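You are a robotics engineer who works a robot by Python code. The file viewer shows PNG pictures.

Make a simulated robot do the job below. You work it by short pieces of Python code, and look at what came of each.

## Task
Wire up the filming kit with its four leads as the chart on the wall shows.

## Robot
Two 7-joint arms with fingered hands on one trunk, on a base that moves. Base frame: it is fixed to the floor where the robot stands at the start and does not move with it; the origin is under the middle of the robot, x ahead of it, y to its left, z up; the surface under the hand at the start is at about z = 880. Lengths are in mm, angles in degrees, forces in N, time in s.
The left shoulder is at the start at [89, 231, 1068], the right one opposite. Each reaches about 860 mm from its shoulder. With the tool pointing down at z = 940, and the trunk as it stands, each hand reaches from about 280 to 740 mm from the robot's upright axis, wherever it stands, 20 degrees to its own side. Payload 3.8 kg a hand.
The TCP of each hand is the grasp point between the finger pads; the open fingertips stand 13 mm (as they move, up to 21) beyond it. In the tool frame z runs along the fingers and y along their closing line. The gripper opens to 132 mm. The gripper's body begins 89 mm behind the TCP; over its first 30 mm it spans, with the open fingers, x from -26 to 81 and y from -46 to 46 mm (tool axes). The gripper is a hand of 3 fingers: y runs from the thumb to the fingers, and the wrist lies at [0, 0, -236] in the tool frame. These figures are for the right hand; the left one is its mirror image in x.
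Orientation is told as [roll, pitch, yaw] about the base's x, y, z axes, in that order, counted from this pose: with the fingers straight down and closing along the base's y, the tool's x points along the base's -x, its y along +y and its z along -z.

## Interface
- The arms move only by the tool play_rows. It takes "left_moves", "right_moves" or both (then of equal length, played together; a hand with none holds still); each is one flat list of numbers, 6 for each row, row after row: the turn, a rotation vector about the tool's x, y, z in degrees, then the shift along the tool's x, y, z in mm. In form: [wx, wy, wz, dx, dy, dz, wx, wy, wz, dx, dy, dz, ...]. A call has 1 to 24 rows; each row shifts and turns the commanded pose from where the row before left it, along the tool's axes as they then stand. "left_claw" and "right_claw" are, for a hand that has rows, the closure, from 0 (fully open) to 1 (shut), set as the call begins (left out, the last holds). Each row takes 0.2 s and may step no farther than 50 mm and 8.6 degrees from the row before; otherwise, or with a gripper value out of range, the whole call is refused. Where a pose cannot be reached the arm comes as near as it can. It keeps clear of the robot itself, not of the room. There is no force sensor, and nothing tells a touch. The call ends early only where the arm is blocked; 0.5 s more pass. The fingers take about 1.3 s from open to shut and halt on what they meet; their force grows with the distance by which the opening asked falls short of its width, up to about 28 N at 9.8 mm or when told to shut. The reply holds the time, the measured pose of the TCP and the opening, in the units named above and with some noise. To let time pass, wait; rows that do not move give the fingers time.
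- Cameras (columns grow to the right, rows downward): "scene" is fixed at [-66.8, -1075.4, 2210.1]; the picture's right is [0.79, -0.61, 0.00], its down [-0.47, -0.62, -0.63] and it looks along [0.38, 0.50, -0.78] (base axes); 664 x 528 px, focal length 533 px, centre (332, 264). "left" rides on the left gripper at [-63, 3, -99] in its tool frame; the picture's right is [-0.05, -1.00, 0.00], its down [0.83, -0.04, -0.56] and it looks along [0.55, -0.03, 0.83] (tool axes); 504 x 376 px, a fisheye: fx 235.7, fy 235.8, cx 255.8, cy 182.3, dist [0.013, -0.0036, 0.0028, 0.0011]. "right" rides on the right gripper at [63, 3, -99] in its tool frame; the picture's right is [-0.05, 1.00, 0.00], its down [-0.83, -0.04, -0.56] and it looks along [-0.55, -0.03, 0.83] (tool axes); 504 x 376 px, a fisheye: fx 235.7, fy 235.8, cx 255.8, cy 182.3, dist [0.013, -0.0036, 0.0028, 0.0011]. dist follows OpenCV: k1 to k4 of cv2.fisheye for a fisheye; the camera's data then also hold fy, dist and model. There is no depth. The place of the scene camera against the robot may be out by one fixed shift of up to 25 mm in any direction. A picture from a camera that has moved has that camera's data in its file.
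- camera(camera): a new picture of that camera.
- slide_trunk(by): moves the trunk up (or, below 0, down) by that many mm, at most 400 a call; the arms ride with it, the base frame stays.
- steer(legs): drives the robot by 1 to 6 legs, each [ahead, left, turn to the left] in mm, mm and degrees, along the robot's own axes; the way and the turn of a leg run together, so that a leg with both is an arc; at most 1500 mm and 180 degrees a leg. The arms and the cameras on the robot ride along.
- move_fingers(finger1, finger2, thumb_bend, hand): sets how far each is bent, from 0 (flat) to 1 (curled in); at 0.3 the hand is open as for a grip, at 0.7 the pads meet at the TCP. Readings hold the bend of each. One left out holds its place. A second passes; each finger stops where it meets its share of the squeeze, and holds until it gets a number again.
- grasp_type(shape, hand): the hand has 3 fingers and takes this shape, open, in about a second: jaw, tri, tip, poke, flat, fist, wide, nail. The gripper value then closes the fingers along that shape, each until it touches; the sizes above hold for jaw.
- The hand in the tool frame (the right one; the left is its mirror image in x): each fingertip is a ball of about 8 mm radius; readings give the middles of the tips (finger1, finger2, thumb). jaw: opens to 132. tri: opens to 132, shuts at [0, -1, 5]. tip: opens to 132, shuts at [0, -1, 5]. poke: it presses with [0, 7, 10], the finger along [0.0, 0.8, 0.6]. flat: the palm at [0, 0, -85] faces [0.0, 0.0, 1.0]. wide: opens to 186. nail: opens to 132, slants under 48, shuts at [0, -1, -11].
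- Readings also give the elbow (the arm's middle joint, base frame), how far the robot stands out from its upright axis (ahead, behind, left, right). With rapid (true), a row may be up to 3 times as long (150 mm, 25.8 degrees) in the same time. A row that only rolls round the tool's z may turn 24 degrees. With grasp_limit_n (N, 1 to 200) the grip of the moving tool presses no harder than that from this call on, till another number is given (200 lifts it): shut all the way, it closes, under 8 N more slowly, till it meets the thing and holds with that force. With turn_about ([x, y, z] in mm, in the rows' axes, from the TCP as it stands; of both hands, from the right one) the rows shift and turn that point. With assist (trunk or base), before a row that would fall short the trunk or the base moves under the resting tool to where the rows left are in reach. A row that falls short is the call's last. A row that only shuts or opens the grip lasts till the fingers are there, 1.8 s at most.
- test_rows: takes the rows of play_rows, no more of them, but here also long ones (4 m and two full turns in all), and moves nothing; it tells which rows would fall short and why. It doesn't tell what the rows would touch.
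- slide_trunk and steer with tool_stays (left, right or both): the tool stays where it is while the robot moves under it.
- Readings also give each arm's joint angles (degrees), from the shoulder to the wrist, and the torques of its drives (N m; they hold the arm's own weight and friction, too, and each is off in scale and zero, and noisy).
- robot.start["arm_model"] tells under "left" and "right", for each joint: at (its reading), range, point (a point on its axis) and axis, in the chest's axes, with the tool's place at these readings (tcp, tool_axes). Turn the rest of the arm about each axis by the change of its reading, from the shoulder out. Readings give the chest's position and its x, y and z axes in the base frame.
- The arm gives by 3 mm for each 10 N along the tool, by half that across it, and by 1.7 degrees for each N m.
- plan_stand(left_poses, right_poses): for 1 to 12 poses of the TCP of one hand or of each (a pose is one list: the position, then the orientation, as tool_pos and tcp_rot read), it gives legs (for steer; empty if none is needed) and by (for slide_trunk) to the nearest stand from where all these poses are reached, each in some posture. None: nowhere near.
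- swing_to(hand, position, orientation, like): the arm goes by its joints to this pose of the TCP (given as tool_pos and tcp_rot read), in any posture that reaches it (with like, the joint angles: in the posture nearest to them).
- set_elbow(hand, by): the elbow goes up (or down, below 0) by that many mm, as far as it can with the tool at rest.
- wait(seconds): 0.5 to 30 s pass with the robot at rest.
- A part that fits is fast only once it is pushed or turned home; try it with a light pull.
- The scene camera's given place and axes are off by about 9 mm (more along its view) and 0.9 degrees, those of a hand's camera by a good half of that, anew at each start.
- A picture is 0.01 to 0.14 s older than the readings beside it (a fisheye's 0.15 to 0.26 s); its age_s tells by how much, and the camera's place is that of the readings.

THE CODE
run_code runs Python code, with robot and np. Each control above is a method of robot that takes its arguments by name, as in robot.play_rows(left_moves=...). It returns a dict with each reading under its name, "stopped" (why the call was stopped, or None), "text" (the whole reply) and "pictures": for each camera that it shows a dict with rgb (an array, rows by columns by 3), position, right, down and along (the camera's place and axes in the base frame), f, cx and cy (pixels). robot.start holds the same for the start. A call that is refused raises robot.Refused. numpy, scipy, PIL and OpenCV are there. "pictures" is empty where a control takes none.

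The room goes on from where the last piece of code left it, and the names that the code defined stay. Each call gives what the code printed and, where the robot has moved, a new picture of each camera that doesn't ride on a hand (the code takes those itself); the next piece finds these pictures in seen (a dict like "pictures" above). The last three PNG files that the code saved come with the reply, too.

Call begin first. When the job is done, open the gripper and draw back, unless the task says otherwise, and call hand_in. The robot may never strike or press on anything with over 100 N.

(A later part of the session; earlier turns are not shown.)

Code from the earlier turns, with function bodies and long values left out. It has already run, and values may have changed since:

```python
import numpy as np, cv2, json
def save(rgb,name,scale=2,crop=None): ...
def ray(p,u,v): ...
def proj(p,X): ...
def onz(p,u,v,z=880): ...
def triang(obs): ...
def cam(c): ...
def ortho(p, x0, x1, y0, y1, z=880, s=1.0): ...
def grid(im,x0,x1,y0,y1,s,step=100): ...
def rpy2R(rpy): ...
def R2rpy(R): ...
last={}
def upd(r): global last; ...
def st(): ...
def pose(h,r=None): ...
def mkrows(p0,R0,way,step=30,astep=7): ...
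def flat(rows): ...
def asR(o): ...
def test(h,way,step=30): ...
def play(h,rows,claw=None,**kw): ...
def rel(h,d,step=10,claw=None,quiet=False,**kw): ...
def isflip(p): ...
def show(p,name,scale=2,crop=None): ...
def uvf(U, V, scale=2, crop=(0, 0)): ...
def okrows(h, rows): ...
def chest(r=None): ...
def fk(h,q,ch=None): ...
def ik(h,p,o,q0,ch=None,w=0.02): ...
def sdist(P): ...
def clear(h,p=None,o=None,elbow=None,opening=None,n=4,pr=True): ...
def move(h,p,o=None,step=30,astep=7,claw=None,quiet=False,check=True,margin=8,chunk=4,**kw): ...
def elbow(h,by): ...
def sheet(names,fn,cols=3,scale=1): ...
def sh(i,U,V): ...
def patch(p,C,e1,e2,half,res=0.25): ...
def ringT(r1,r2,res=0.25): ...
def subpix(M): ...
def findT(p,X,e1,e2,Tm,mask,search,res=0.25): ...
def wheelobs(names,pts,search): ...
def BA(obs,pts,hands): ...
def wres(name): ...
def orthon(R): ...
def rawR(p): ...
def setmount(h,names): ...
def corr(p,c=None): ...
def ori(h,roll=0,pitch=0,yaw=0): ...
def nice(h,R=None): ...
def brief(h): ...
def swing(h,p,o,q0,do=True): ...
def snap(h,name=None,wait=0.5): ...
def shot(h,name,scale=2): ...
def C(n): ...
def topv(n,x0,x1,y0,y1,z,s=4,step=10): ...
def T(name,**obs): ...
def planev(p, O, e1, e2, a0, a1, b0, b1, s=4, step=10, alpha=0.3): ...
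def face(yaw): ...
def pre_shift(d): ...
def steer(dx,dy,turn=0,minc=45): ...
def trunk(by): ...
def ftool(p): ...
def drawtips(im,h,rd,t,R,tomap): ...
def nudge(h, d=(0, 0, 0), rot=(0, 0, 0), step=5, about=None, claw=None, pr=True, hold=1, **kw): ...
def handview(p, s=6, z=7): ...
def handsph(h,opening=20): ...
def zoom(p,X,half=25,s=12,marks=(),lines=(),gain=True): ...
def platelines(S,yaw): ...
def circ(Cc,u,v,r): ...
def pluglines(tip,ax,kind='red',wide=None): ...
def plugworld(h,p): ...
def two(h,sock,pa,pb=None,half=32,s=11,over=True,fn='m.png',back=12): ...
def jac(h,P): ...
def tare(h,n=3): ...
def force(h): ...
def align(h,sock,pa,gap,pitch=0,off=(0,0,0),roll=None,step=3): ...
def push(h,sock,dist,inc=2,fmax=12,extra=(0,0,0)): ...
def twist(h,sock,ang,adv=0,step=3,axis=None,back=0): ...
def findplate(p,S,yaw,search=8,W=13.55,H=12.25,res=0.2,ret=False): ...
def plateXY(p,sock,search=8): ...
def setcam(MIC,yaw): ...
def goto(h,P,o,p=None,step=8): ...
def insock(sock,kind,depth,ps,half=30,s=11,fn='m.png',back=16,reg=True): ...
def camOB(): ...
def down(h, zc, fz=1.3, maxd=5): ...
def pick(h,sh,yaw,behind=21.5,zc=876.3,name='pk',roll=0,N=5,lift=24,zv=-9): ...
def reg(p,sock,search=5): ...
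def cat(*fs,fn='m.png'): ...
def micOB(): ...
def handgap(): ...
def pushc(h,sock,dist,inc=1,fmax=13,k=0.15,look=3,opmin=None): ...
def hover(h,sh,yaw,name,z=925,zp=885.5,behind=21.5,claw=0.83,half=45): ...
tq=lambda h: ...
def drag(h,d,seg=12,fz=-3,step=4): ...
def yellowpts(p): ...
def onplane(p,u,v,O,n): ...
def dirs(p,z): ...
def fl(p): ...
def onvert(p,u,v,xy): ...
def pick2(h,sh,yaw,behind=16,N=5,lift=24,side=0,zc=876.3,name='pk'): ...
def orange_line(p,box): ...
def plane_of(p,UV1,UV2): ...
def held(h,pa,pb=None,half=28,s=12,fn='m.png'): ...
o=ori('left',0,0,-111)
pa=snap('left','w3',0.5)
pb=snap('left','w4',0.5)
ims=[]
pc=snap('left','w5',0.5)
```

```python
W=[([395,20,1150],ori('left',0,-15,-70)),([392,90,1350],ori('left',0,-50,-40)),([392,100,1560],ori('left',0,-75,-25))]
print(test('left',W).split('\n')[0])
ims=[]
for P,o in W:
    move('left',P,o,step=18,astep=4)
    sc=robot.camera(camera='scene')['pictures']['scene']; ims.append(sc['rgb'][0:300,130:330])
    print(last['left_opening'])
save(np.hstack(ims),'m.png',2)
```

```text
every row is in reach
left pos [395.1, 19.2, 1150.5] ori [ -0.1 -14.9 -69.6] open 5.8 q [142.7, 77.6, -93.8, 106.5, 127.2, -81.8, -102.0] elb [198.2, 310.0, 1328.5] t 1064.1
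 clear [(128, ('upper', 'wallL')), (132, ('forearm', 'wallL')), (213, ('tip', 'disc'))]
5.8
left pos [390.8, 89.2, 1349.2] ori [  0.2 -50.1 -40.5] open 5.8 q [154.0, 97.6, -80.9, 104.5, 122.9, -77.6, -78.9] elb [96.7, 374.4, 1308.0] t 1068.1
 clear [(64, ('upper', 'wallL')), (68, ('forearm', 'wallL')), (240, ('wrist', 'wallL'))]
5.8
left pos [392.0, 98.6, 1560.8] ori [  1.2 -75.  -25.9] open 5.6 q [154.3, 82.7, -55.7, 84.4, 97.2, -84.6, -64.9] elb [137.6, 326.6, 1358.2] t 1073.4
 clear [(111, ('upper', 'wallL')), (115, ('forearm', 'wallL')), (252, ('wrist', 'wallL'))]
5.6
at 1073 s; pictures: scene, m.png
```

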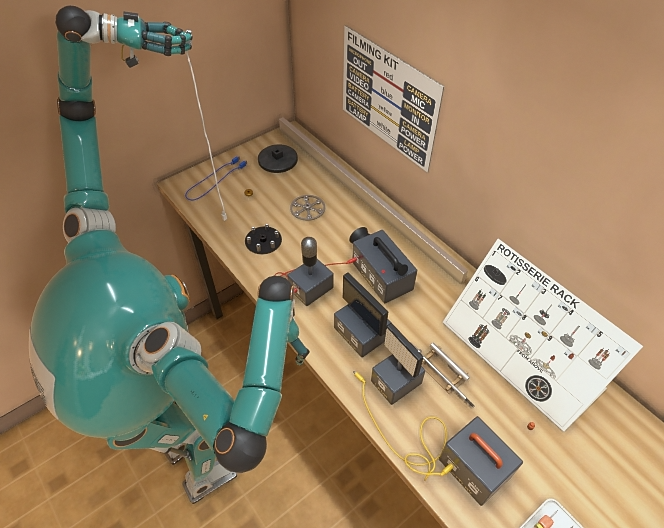

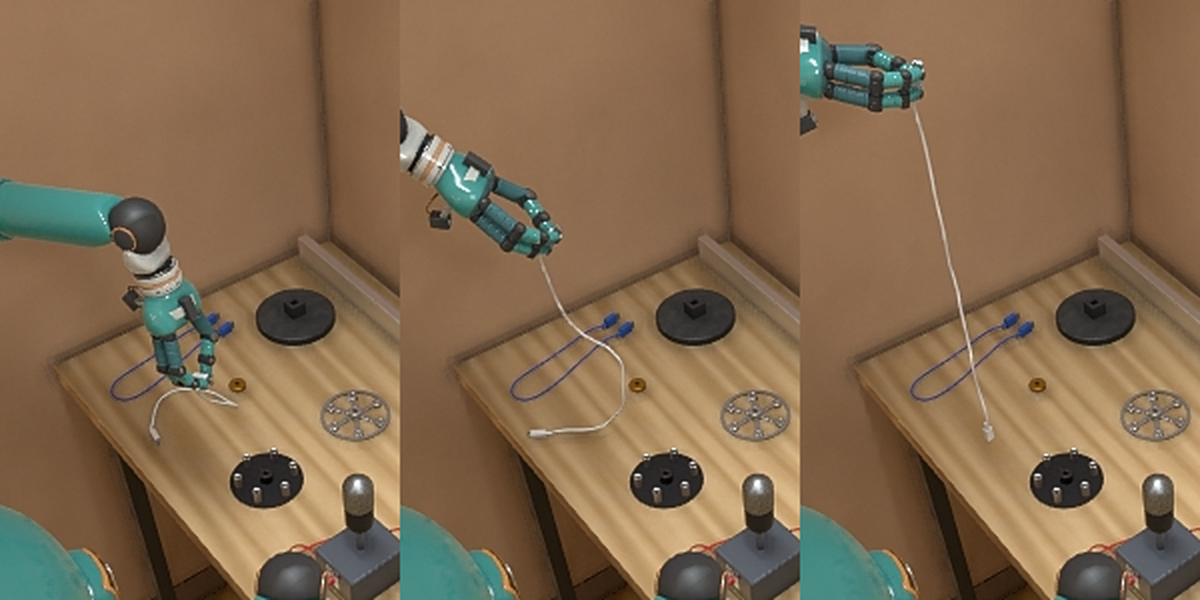

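```python
move('left',[388,100,1605],ori('left',0,-80,-25),step=10)
steer(8,-570)
upd(robot.wait(seconds=1.5))
sc=robot.camera(camera='scene')['pictures']['scene']; save(sc['rgb'][100:480,230:480],'m.png',2); print(last['left_opening'])
```

```text
left pos [387.4, 100.6, 1604.1] ori [ -1.2 -80.1 -23.8] open 5.6 q [154.7, 78.8, -51.0, 78.0, 92.8, -85.0, -67.0] elb [148.5, 311.6, 1369.6] t 1077.0
 clear [(126, ('upper', 'wallL')), (130, ('forearm', 'wallL')), (247, ('wrist', 'wallL'))]
shift clearance [(126, ('upper', 'wallL')), (178, ('tip', 'battery'))]
base [-35.8, -703.1, 0.3]
left pos [394.3, -466.2, 1605.0] ori [ -1.5 -80.1 -23.1] open 5.6 q [154.7, 78.9, -51.0, 78.2, 92.8, -84.9, -66.8] elb [152.2, -258.1, 1367.6] t 1082.6
right pos [249.6, -1048.2, 1080.9] ori [ 0.1 -0.1 20.4] open 72.3 q [127.1, 116.6, -79.1, 134.4, 121.6, -101.2, -62.6] elb [37.2, -1247.6, 1240.1] t 1082.6
5.6
at 1084 s; pictures: scene, m.png
```

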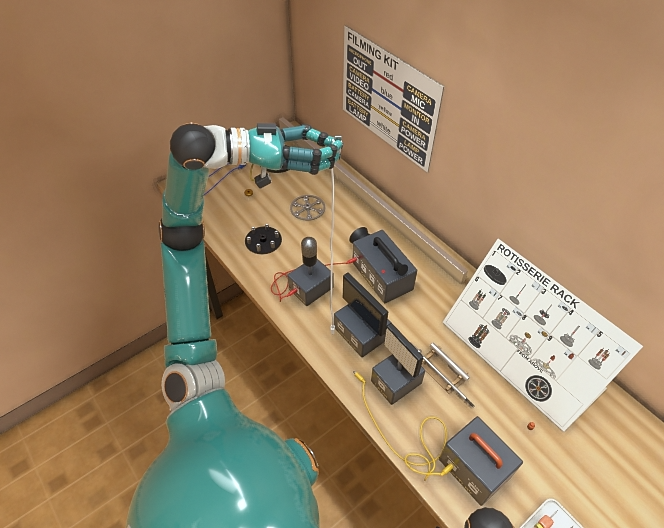

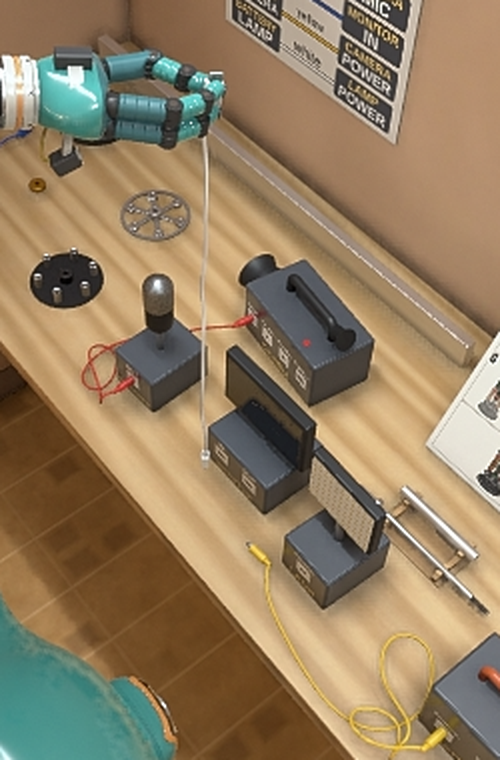

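```python
W=[([382,-455,1560],ori('left',0,-78,-30)),([382,-462,1522],ori('left',0,-75,-35)),([385,-600,1385],ori('left',0,-60,-50)),([388,-740,1245],ori('left',0,-35,-60))]
print(test('left',W).split('\n')[0])
ims=[]
for P,o in W:
    move('left',P,o,step=12,astep=3,chunk=12)
    sc=robot.camera(camera='scene')['pictures']['scene']; ims.append(sc['rgb'][280:480,280:440])
save(np.hstack(ims),'m.png',2); print(last['left_opening'])
```

```text
every row is in reach
left pos [382.4, -454.7, 1562.6] ori [  1.  -78.2 -31. ] open 5.2 q [147.3, 86.5, -46.9, 86.1, 101.3, -82.4, -69.0] elb [144.9, -225.1, 1337.4] t 1085.4
 clear [(343, ('upper', 'mic')), (348, ('forearm', 'mic')), (397, ('upper', 'lamppanel'))]
left pos [382.3, -463.1, 1519.8] ori [ -1.2 -74.8 -33.7] open 5.2 q [140.4, 90.7, -44.8, 91.2, 108.8, -79.5, -71.2] elb [136.3, -208.2, 1313.5] t 1086.6
 clear [(338, ('upper', 'mic')), (342, ('forearm', 'mic')), (397, ('upper', 'lamppanel'))]
left pos [383.2, -598.3, 1384.7] ori [  0.6 -60.  -50.5] open 5.2 q [132.4, 83.9, -49.5, 107.5, 115.3, -71.1, -68.0] elb [179.9, -225.5, 1305.8] t 1090.6
 clear [(282, ('tip', 'lamppanel')), (294, ('fing', 'lamppanel')), (297, ('upper', 'mic'))]
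left pos [387.4, -740.7, 1245.7] ori [ -0.3 -35.  -60.2] open 5.2 q [132.3, 56.0, -61.2, 102.3, 111.4, -77.4, -65.2] elb [276.7, -349.3, 1322.9] t 1094.6
 clear [(155, ('tip', 'lamppanel')), (161, ('fing', 'lamppanel')), (230, ('body', 'lamppanel'))]
5.2
at 1095 s; pictures: scene, m.png
```

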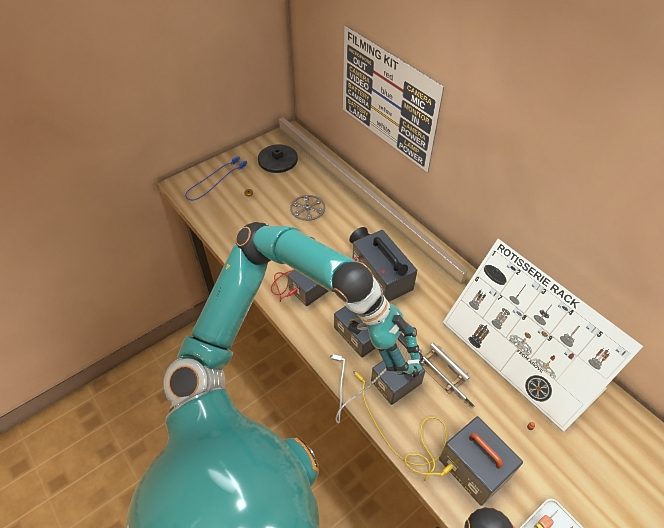

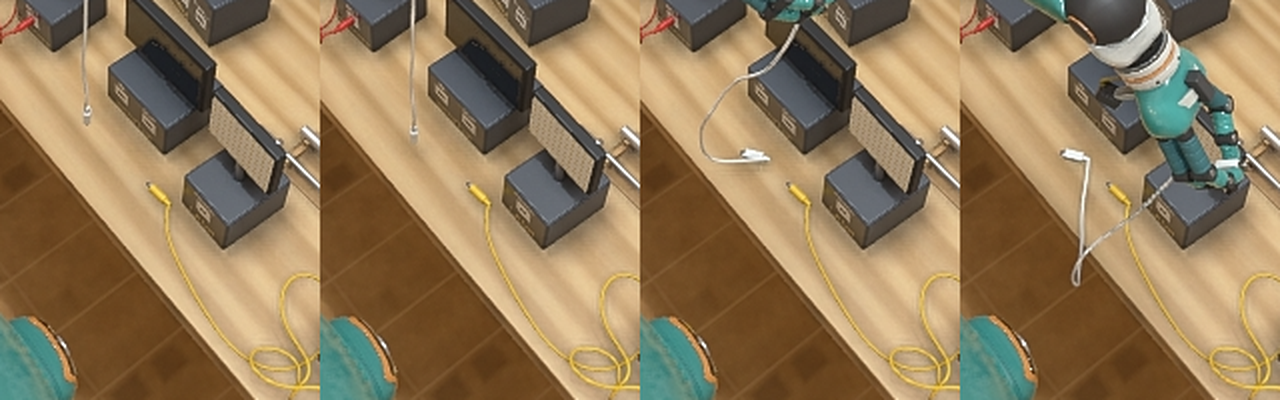

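```python
move('left',[392,-760,1190],ori('left',0,-20,-55),step=12)
steer(0,-170)
ims=[]
for P,o in (([390,-985,1080],ori('left',0,-5,-40)),([374,-1000,960],ori('left',0,0,-20))):
    move('left',P,o,step=12,astep=4)
    sc=robot.camera(camera='scene')['pictures']['scene']; ims.append(sc['rgb'][320:528,300:500])
handgap()
save(np.hstack(ims),'m.png',3); print(last['left_opening'])
pc=snap('left','w5',0.5); show(pc,'a')
```

```text
left pos [392.4, -760.4, 1189.8] ori [  0.2 -20.1 -54.7] open 5.2 q [135.8, 45.4, -69.2, 94.1, 112.6, -85.6, -60.6] elb [296.5, -411.0, 1326.6] t 1096.0
 clear [(112, ('tip', 'lamppanel')), (115, ('fing', 'lamppanel')), (187, ('body', 'lamppanel'))]
shift clearance [(112, ('tip', 'lamppanel')), (182, ('tip', 'tray'))]
base [-34.6, -875.9, 0.3]
left pos [393.6, -929.8, 1189.3] ori [  0.  -19.7 -54.5] open 5.2 q [135.8, 45.1, -69.2, 93.7, 112.8, -85.9, -60.7] elb [295.5, -580.4, 1328.2] t 1098.0
right pos [250.9, -1217.9, 1079.3] ori [ 0.3 -0.2 20.6] open 72.3 q [127.0, 116.6, -79.2, 134.4, 121.5, -101.0, -62.7] elb [37.5, -1415.4, 1243.4] t 1098.0
left pos [389.4, -983.1, 1080.0] ori [ -0.1  -5.  -39.8] open 5.2 q [134.3, 27.4, -79.1, 82.4, 112.9, -87.7, -45.7] elb [314.1, -676.9, 1295.5] t 1100.9
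 clear [(80, ('tip', 'bathandle')), (83, ('fing', 'bathandle')), (84, ('tip', 'battery'))]
left pos [374.5, -1001.2, 960.9] ori [ -0.3  -0.2 -20.3] open 5.4 q [127.0, 19.9, -87.5, 83.2, 109.3, -78.9, -23.4] elb [331.7, -706.3, 1243.3] t 1103.6
 clear [(28, ('fing', 'battery')), (35, ('tip', 'battery')), (68, ('body', 'battery'))]
hand gap 152
5.4
at 1104 s; pictures: scene, m.png, a.png
```

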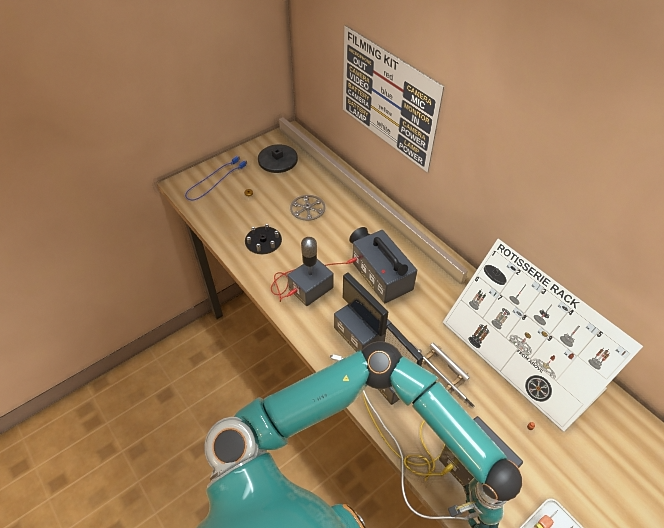

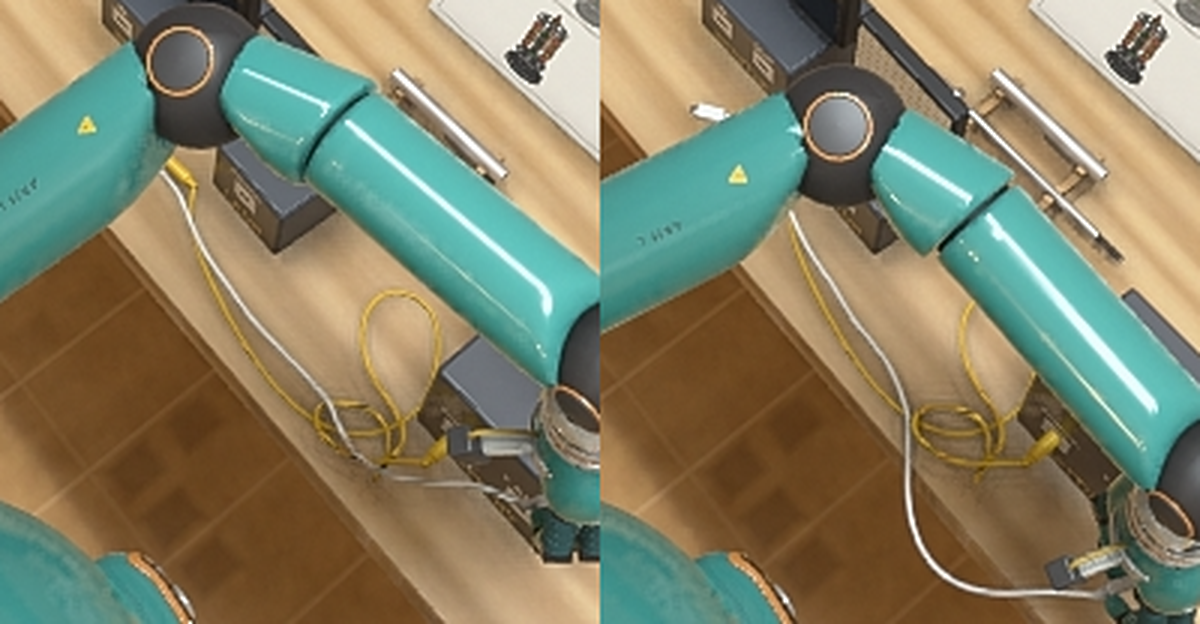

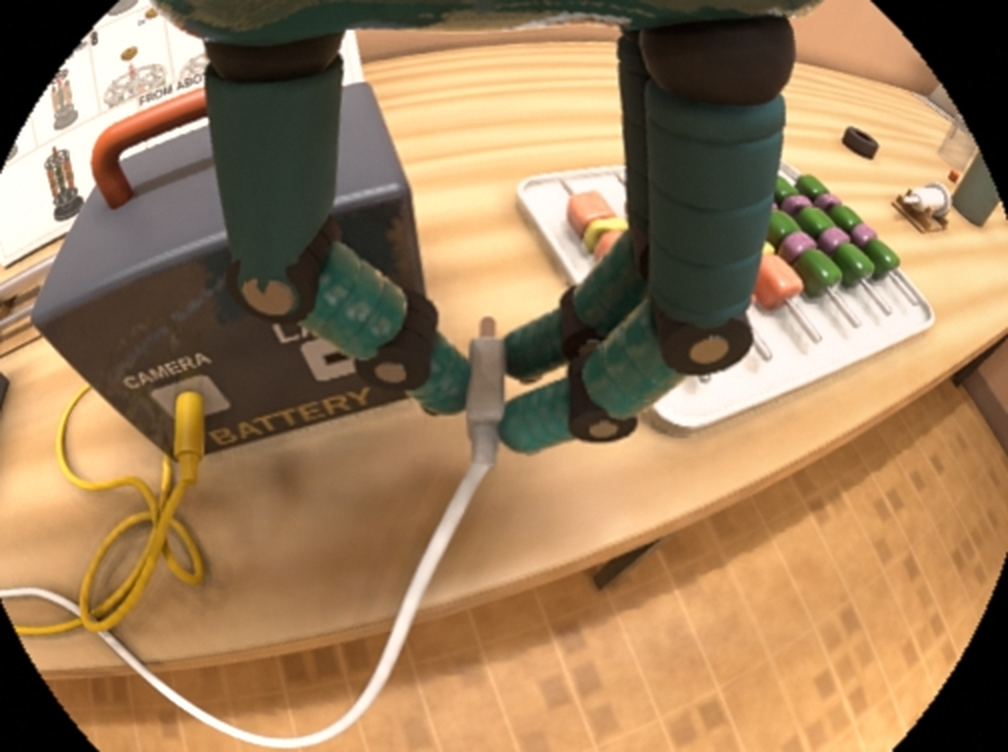

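```python
move('right',[200,-1250,1100],ori('right',0,0,20))
move('left',[385,-1025,1010],ori('left',0,0,-50),step=12,astep=4)
move('left',[388,-1035,1000],ori('left',0,0,-88),step=12,astep=4,margin=5)
move('left',[388,-1035,915],ori('left',0,0,-88),step=12,margin=4)
pc=snap('left','w5',0.5); show(pc,'a')
sc=robot.camera(camera='scene')['pictures']['scene']; save(sc['rgb'][320:528,300:530],'m.png',3)
```

```text
right pos [198.0, -1250.3, 1099.6] ori [ 0.2 -0.2 20.2] open 72.3 q [128.4, 127.9, -73.7, 135.8, 126.2, -109.0, -68.6] elb [-21.3, -1415.1, 1225.0] t 1105.6
 clear [(227, ('tip', 'tray')), (236, ('fing', 'tray')), (311, ('body', 'tray'))]
left pos [385.2, -1026.2, 1009.1] ori [  0.2   0.2 -49.7] open 5.4 q [129.0, 15.3, -81.7, 72.0, 110.3, -87.3, -56.8] elb [319.8, -733.4, 1249.9] t 1107.6
 clear [(34, ('fing', 'battery')), (35, ('tip', 'battery')), (55, ('fing', 'bathandle'))]
left pos [387.9, -1032.8, 1000.1] ori [  0.1   0.2 -88.1] open 5.4 q [127.0, 13.5, -78.8, 70.2, 106.6, -89.2, -94.9] elb [321.6, -741.3, 1234.2] t 1110.4
 clear [(40, ('fing', 'battery')), (40, ('tip', 'battery')), (64, ('fing', 'bathandle'))]
left pos [387.9, -1036.8, 915.4] ori [  0.1   0.2 -88.2] open 5.6 q [120.0, 10.7, -84.6, 71.6, 101.6, -81.4, -93.6] elb [329.0, -744.7, 1191.3] t 1112.6
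 clear [(23, ('tip', 'tray')), (25, ('fing', 'tray')), (35, ('fing', 'battery'))]
at 1113 s; pictures: scene, a.png, m.png
```

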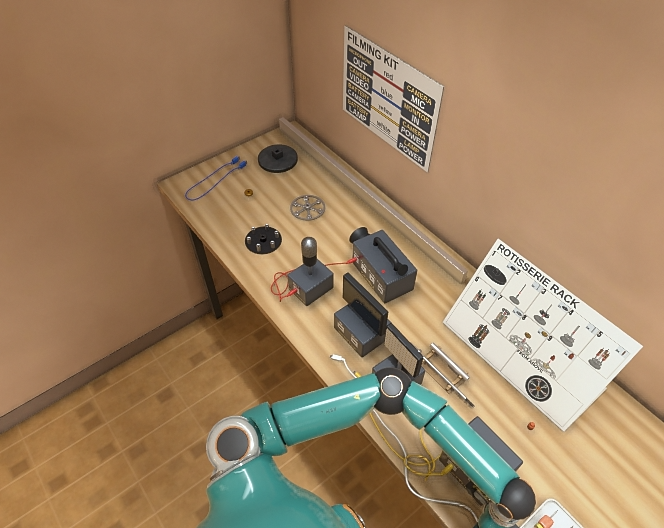

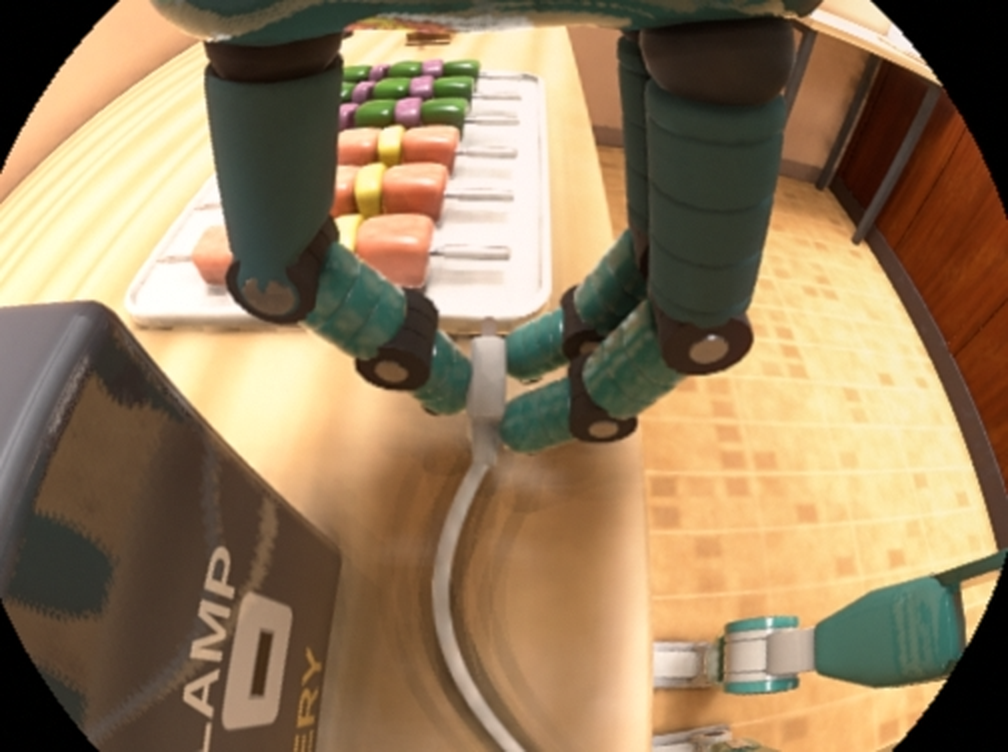

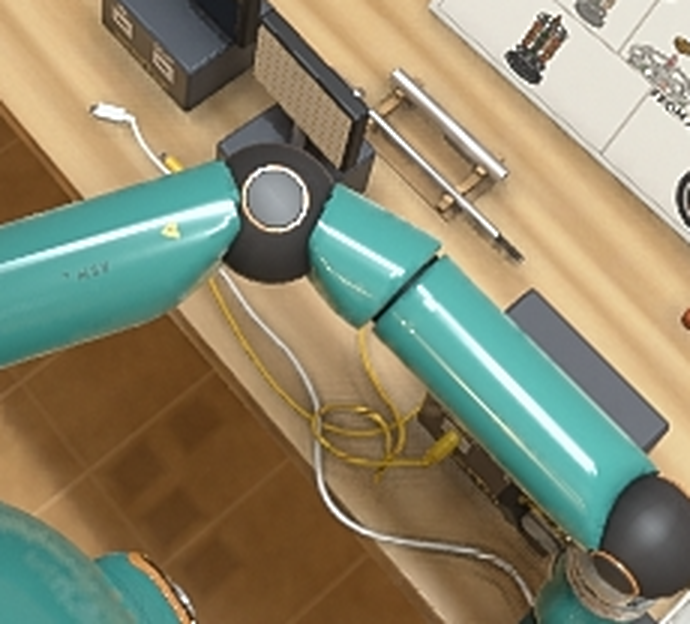

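```python
o=ori('left',0,0,-88)
goto('left',[385,-1036,897],o,step=5)
tare('left'); down('left',893,maxd=6)
nudge('left',(0,0,0.7),pr=False)
nudge('left',claw=0.7,grasp_limit_n=200,hold=4)
pa=snap('left','w3',0.5)
save(handview(pa,8,5),'m.png',1)
```

```text
touch [384.3, -1036.3, 894.6] [-0.3  0.  -2.9]
left [384.3, -1036.3, 894.6] [  0.1   0.3 -88.1] op 39.7 tq [15.56, 5.41, 5.83, -1.32, 0.05, 0.07, 0.0] tips [[-12.3, 28.5, 4.8], [12.3, 28.5, 4.9], [-0.4, -28.3, 4.3]]
at 1122 s; pictures: scene, m.png
```

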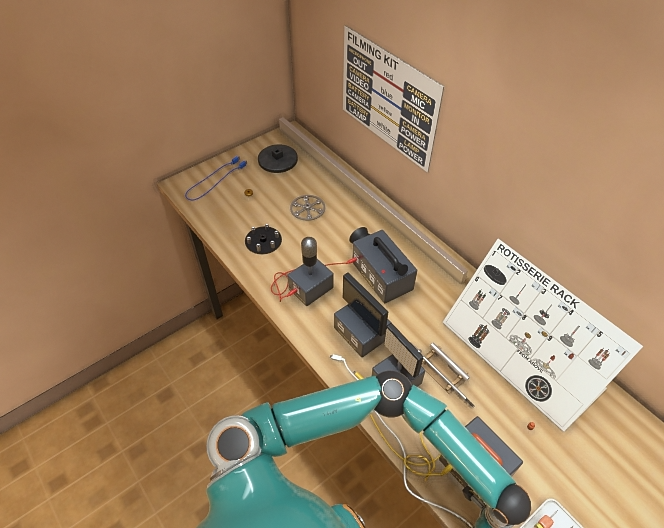

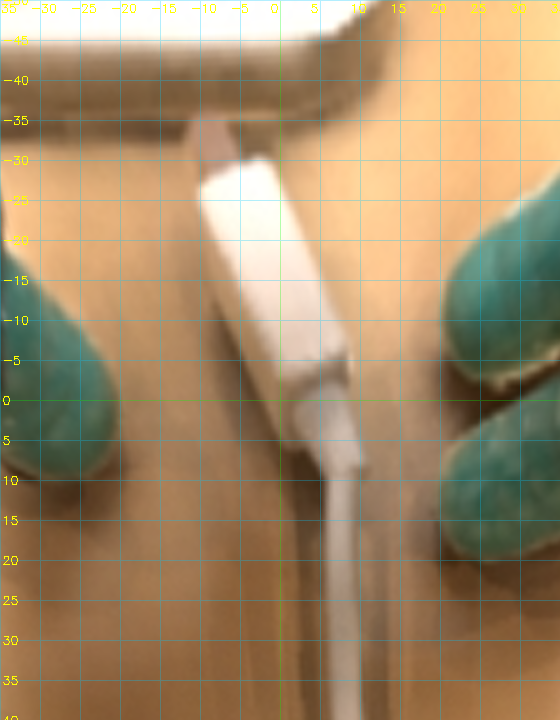

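```python
P,Rl=pose('left')
nudge('left',(0,0,7),pr=False)
nudge('left',Rl@np.array([10,0,0]),pr=False)
ims=[]
for i in range(4):
    nudge('left',Rl@np.array([0,8 if i else 12,0]),step=4,pr=False)
    pa=snap('left','w3',0.5); ims.append(topv(pa,345,415,-1085,-1005,886,s=4,step=10))
save(np.hstack(ims),'m.png',1); show(pa,'a')
```

```text
at 1129 s; pictures: scene, m.png, a.png
```

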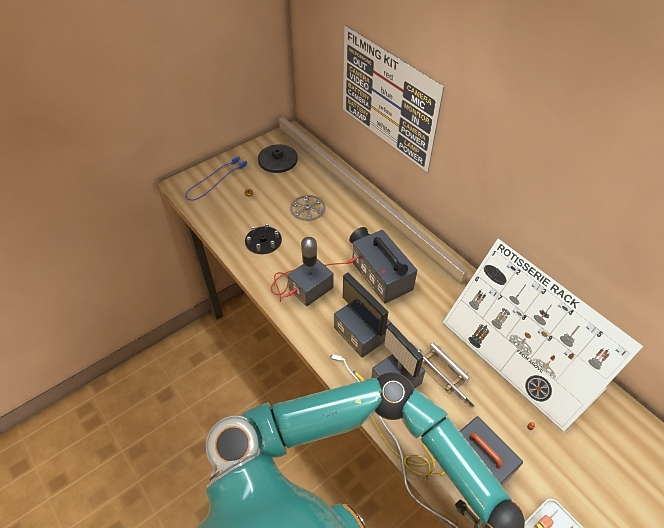

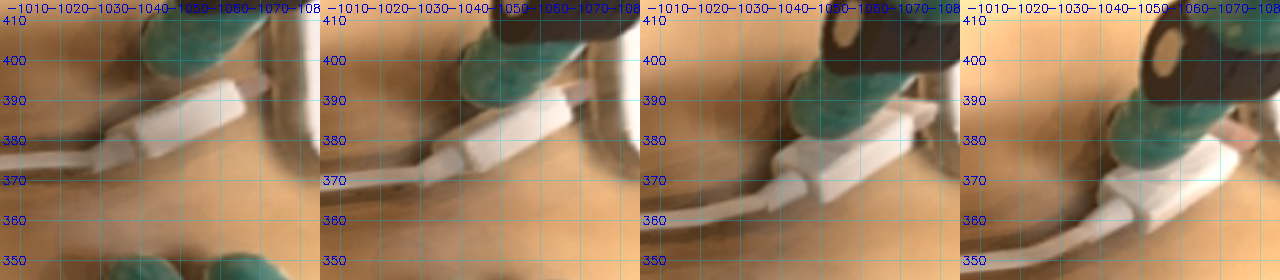

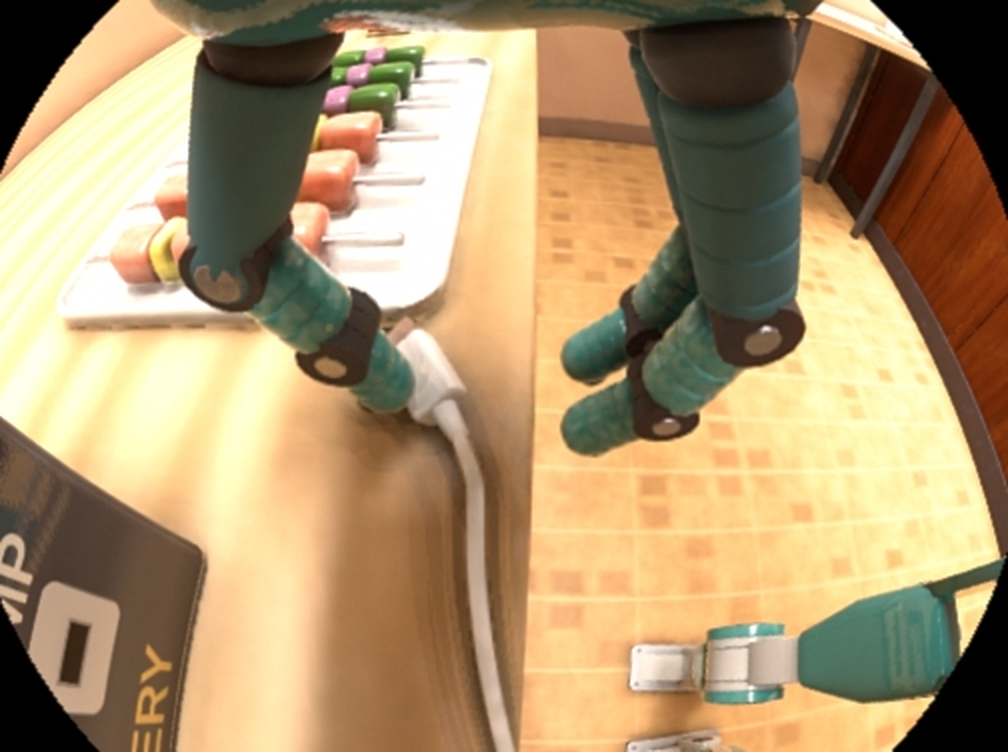

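```python
nudge('left',(3,0,10),step=5,pr=True)
pa=snap('left','w3',0.5); a=topv(pa,325,415,-1090,-1000,886,s=7,step=10)
save(a,'m.png',1); print(pa['position'])
```

```text
left [352.8, -1046.5, 910.9] [  0.1   0.3 -88.1] op 39.7 tq [15.0, 5.83, 6.16, -1.69, 0.09, 0.03, -0.04] tips [[-12.3, 28.5, 4.8], [12.3, 28.5, 4.9], [-0.4, -28.3, 4.3]]
[ 344.  -976.  1013.1]
at 1130 s; pictures: scene, m.png
```

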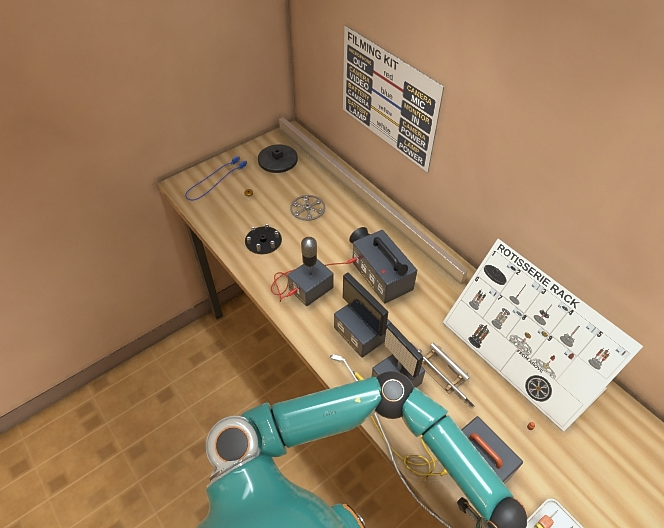

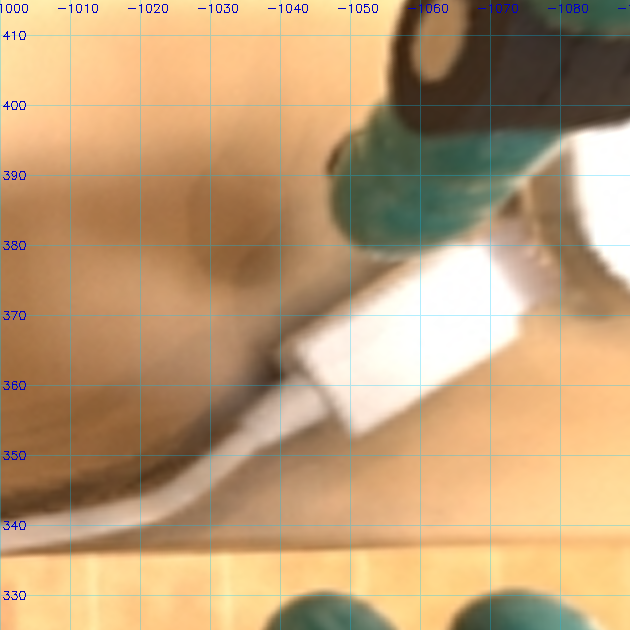

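```python
nudge('left',(3,0,25),step=12,pr=False)
upd(robot.grasp_type(shape='nail',hand='left'))
nudge('left',claw=0.8,grasp_limit_n=200,hold=4)
move('left',[360,-1047,915],ori('left',0,0,-60),step=10,margin=4)
pa=snap('left','w3',0.5); a=topv(pa,325,415,-1090,-1000,889,s=8,step=10)
save(a,'m.png',1); print(pa['position'],ftool(pa)[0])
```

```text
left [355.4, -1046.7, 936.0] [  0.1   0.3 -88.1] op 27.0 tq [14.85, 5.84, 5.98, -1.52, 0.03, 0.08, -0.01] tips [[-12.1, 21.1, -11.3], [12.3, 21.1, -11.1], [0.0, -21.5, -11.7]]
left pos [360.6, -1046.2, 914.7] ori [ -0.2  -0.1 -59.7] open 27.0 q [121.8, 9.6, -86.1, 75.1, 103.4, -78.9, -60.7] elb [323.9, -755.3, 1200.0] t 1136.8
 clear [(14, ('tip', 'tray')), (20, ('fing', 'battery')), (28, ('fing', 'tray'))]
[ 318.9 -988.  1015.9] [  359.8 -1046.6   914.4]
at 1137 s; pictures: scene, m.png
```

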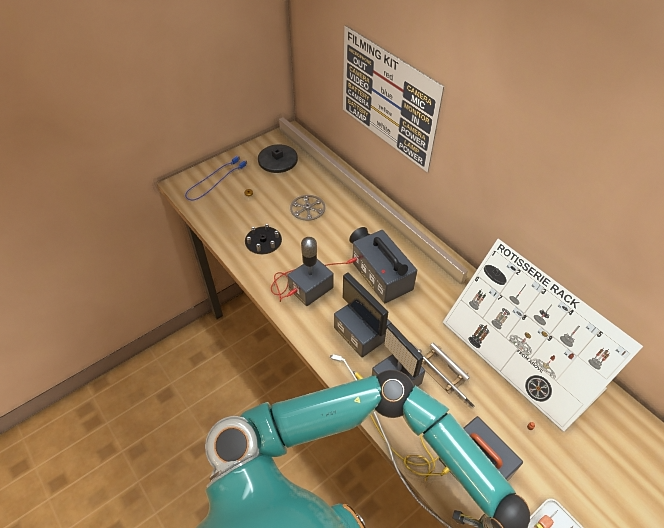

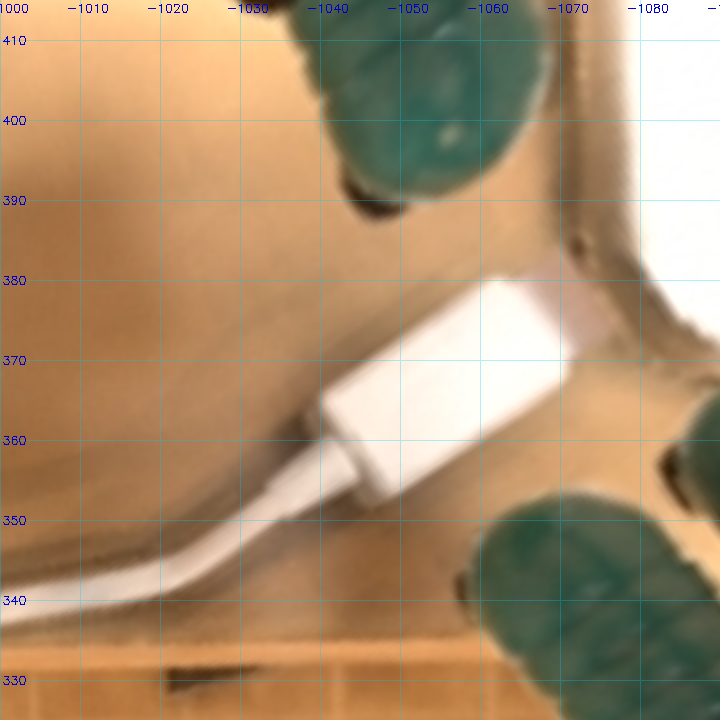

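```python
u=np.array([np.cos(np.radians(-55)),np.sin(np.radians(-55))])
shA=np.array([358.7,-1044.7])+25*u
pc=pick2('left',shA,-55,behind=21.3,lift=0)
print(last['left_opening'],last['left_fingertips'])
```

```text
clear [(6, ('tip', 'tray')), (20, ('fing', 'tray')), (21, ('fing', 'battery'))]
 clear [(7, ('tip', 'tray')), (17, ('fing', 'battery')), (17, ('fing', 'tray'))]
touch [360.8, -1047.0, 877.9] [-0.   0.1 -2.3]
left [361.9, -1046.4, 876.7] [  0.1  -0.1 -55.1] op 9.4 tq [14.46, 5.59, 5.76, -1.24, 0.1, 0.2, 0.0] tips [[-12.1, 7.3, -11.1], [11.8, 13.5, -11.1], [0.3, -16.4, -11.9]]
9.2 [[-12.1, 7.3, -11.1], [11.8, 13.5, -11.1], [0.3, -16.4, -11.9]]
at 1147 s; pictures: scene, m.png
```

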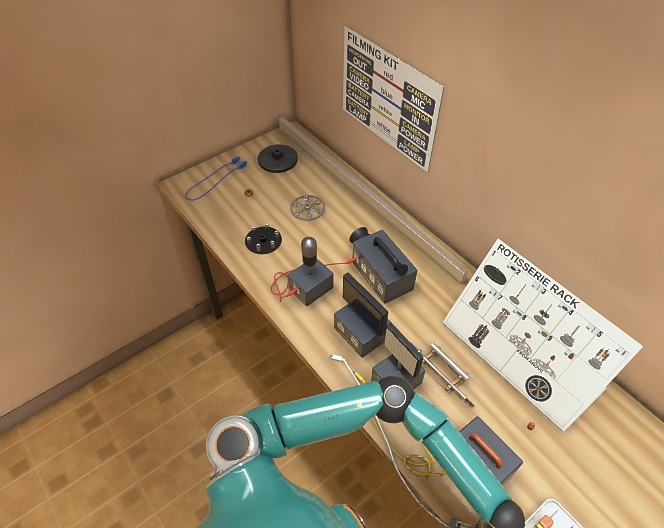

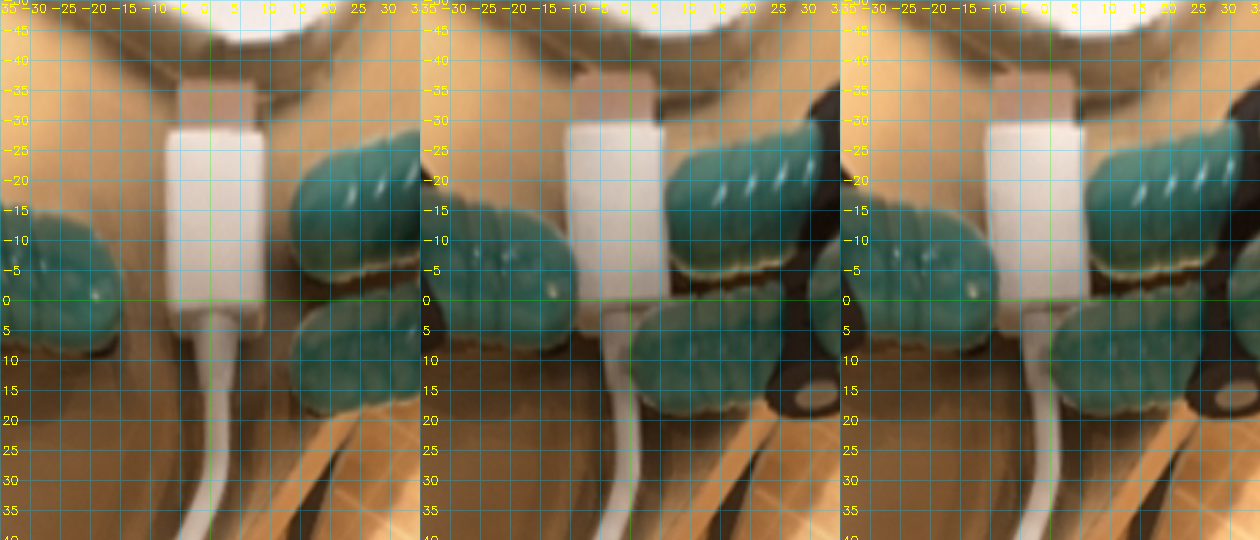

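```python
nudge('left',claw=0.82,hold=4,pr=False)
P,Rl=pose('left')
nudge('left',Rl@np.array([4.0,-0.8,0]),pr=False)
pa=snap('left','w3',0.5)
nudge('left',claw=1.0,grasp_limit_n=5,hold=5)
pb=snap('left','w4',0.5)
nudge('left',(0,3,14),step=7)
pc=snap('left','w5',0.5)
save(np.hstack([handview(p,6,-12) for p in (pa,pb,pc)]),'m.png',1)
```

```text
left [363.6, -1052.1, 876.8] [  0.1  -0.1 -55.1] op 12.6 tq [14.59, 5.32, 5.1, -1.53, -0.12, 0.02, 0.02] tips [[-11.9, 13.3, -11.2], [12.6, 12.5, -10.5], [-0.1, -16.0, -12.8]]
left [365.0, -1044.8, 890.0] [  0.1  -0.1 -55.1] op 11.5 tq [15.33, 5.87, 6.08, -1.39, 0.03, 0.07, 0.02] tips [[-11.9, 13.3, -11.2], [12.6, 12.5, -10.5], [0.1, -16.0, -12.6]]
at 1154 s; pictures: scene, m.png
```

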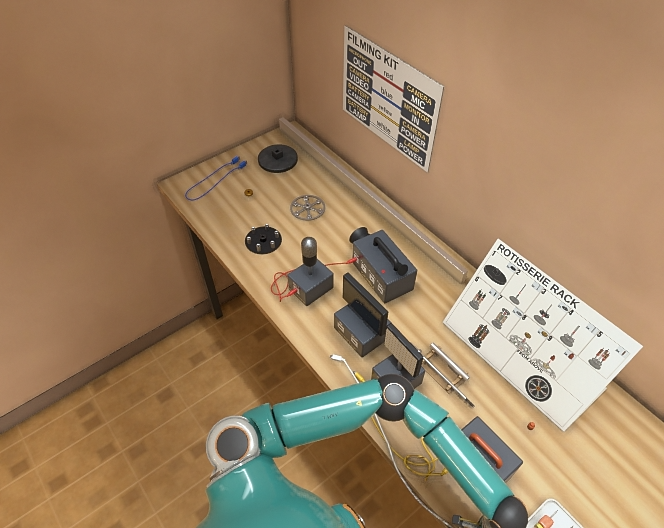

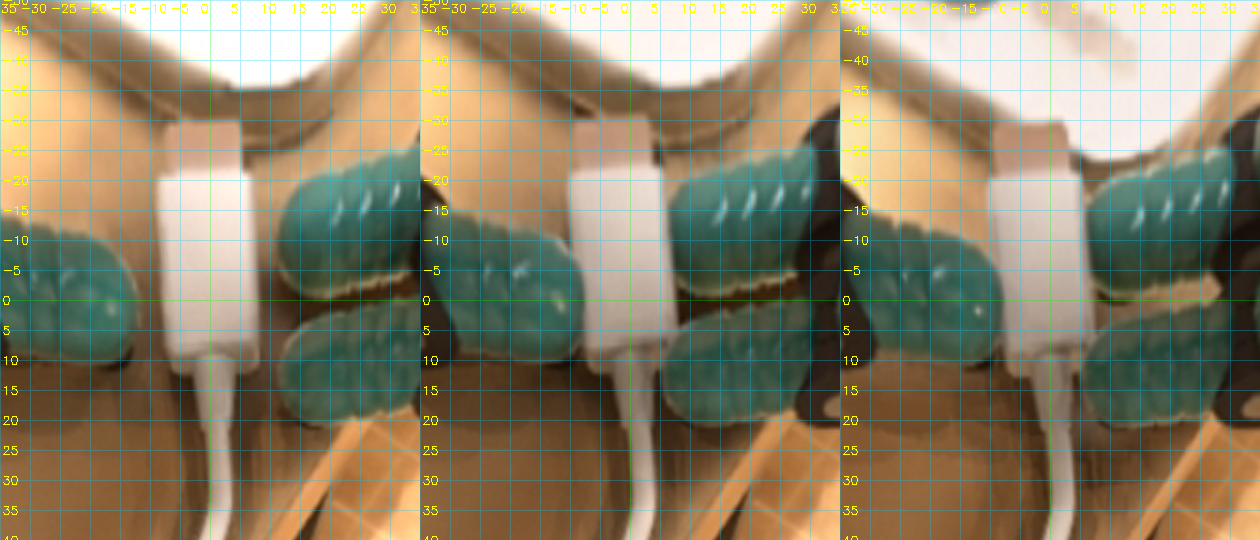

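```python
nudge('left',claw=1.0,grasp_limit_n=8,hold=1,pr=False)
move('left',[368,-1035,960],ori('left',0,0,-60),step=12,margin=4)
move('left',[378,-1030,1040],ori('left',0,0,-70),step=12,margin=4)
pa=snap('left','w3',0.5)
move('left',[479,-901,1038],ori('left',0,0,-94.5),step=12,margin=3)
pb=snap('left','w4',0.5)
save(np.hstack([handview(p,6,-12) for p in (pa,pb)]),'m.png',1)
save(topv(pb,450,510,-983,-863,1014.5,s=8,step=10),'b.png',1); print(np.round(pb['position'],1),ftool(pb)[0])
```

```text
left pos [367.8, -1036.0, 960.2] ori [  0.    0.1 -59.9] open 11.4 q [124.7, 12.7, -82.4, 75.3, 105.6, -83.9, -62.6] elb [329.5, -740.2, 1221.9] t 1156.1
 clear [(19, ('fing', 'battery')), (37, ('tip', 'battery')), (57, ('fing', 'bathandle'))]
left pos [378.7, -1030.0, 1040.7] ori [ -0.1   0.2 -69.8] open 11.4 q [130.2, 14.9, -77.1, 70.2, 109.8, -91.8, -76.4] elb [316.6, -737.1, 1255.7] t 1158.1
 clear [(68, ('fing', 'battery')), (69, ('tip', 'battery')), (71, ('fing', 'bathandle'))]
left pos [479.1, -901.5, 1037.3] ori [  0.   -0.1 -94.6] open 10.1 q [121.8, 31.1, -76.4, 71.9, 104.7, -95.0, -117.0] elb [341.3, -638.3, 1241.5] t 1162.8
 clear [(14, ('tip', 'bathandle')), (28, ('fing', 'bathandle')), (53, ('tip', 'battery'))]
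[ 479.  -829.9 1138.7] [ 479.6 -901.6 1037.3]
at 1163 s; pictures: scene, m.png, b.png
```

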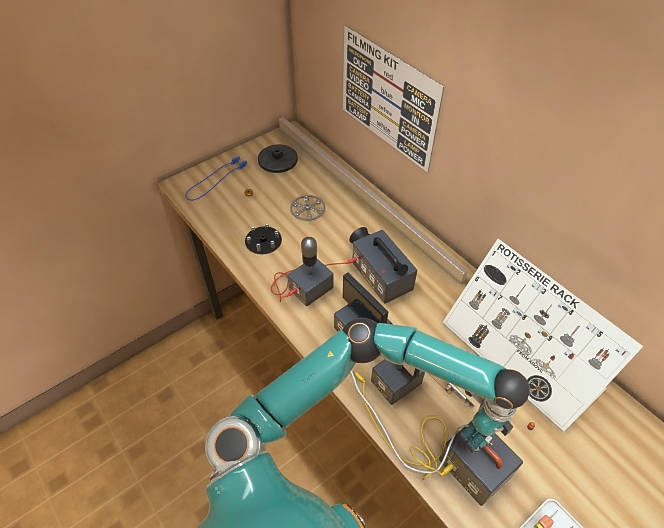

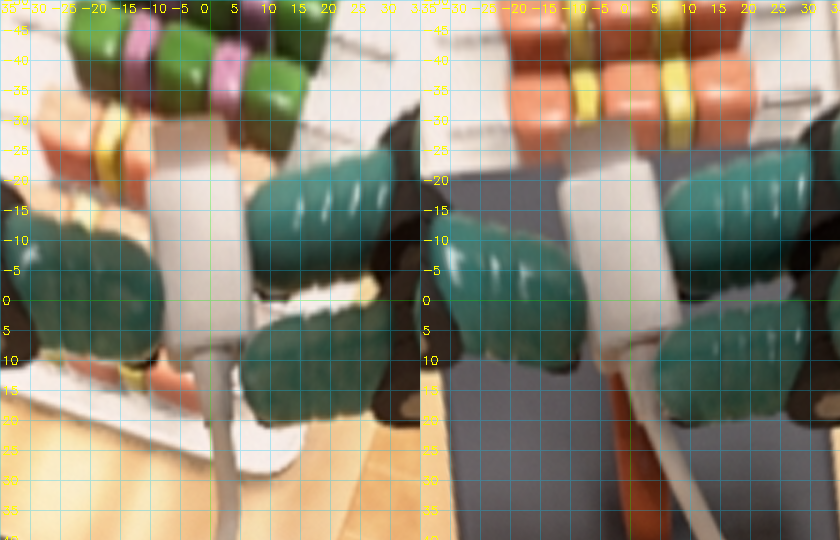

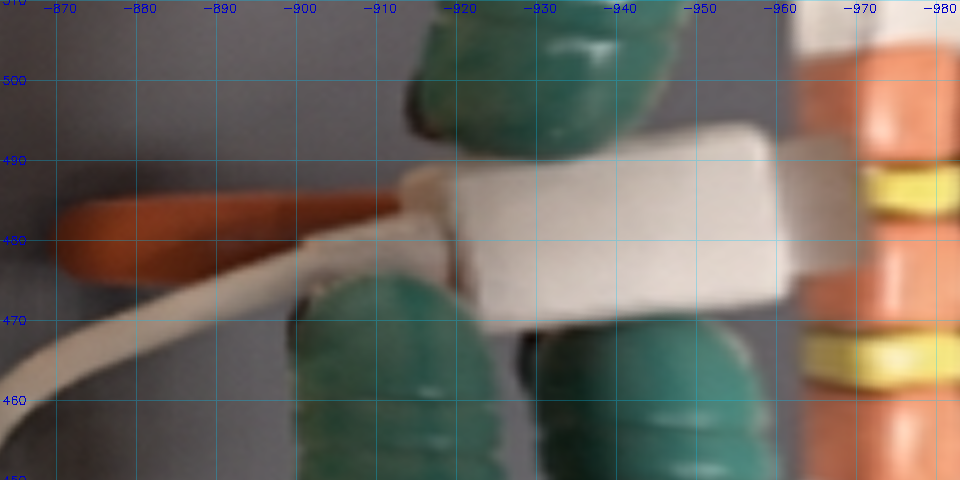

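```python
nudge('left',(0.8,0,-15),rot=(0,0,-3),step=8,pr=False)
tare('left')
ims=[]
for i in range(7):
    nudge('left',(0,0,-1),pr=False,hold=1); F=force('left')
    print(i,last['left_tool_pos'],F.round(1),last['left_opening'])
    if abs(F[2])>1.6: break
pb=snap('left','w4',0.5); ims.append(handview(pb,7,-12))
nudge('left',claw=1.0,grasp_limit_n=2,hold=2,pr=False)
for i in range(3):
    nudge('left',(0,0,-1.3),pr=False,hold=1); F=force('left')
    print(i,last['left_tool_pos'],F.round(1),last['left_opening'],last['left_fingertips'])
    pb=snap('left','w4',0.5); ims.append(handview(pb,7,-12))
    if abs(F[2])>8: break
save(np.hstack([im[100:560,100:400] for im in ims]),'m.png',1)
```

```text
0 [478.1, -900.8, 1022.6] [-0.  -0.2 -0.4] 10.0
1 [480.4, -901.8, 1021.1] [ 0.  -0.1 -0.3] 10.0
2 [479.8, -902.3, 1019.2] [-0.  -0.2 -0.3] 10.0
3 [478.7, -901.3, 1019.7] [ 0.  -0.2 -0.3] 10.0
4 [480.5, -902.5, 1017.4] [ 0.1 -0.1 -0.5] 10.0
5 [480.4, -902.6, 1017.2] [ 0.1 -0.1 -1.7] 10.0
0 [479.8, -902.8, 1017.0] [ 0.6  0.7 -3.7] 10.6 [[-12.0, 11.8, -11.1], [12.6, 12.5, -10.5], [-0.4, -15.1, -11.5]]
1 [479.0, -903.0, 1016.3] [ 1.7  0.4 -4. ] 10.8 [[-12.0, 11.8, -11.1], [12.6, 12.5, -10.5], [-0.4, -15.1, -11.5]]
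2 [478.8, -901.4, 1014.0] [ 0.6  0.3 -3. ] 10.7 [[-12.0, 11.8, -11.1], [12.6, 12.5, -10.5], [-0.5, -15.9, -12.0]]
at 1173 s; pictures: scene, m.png
```

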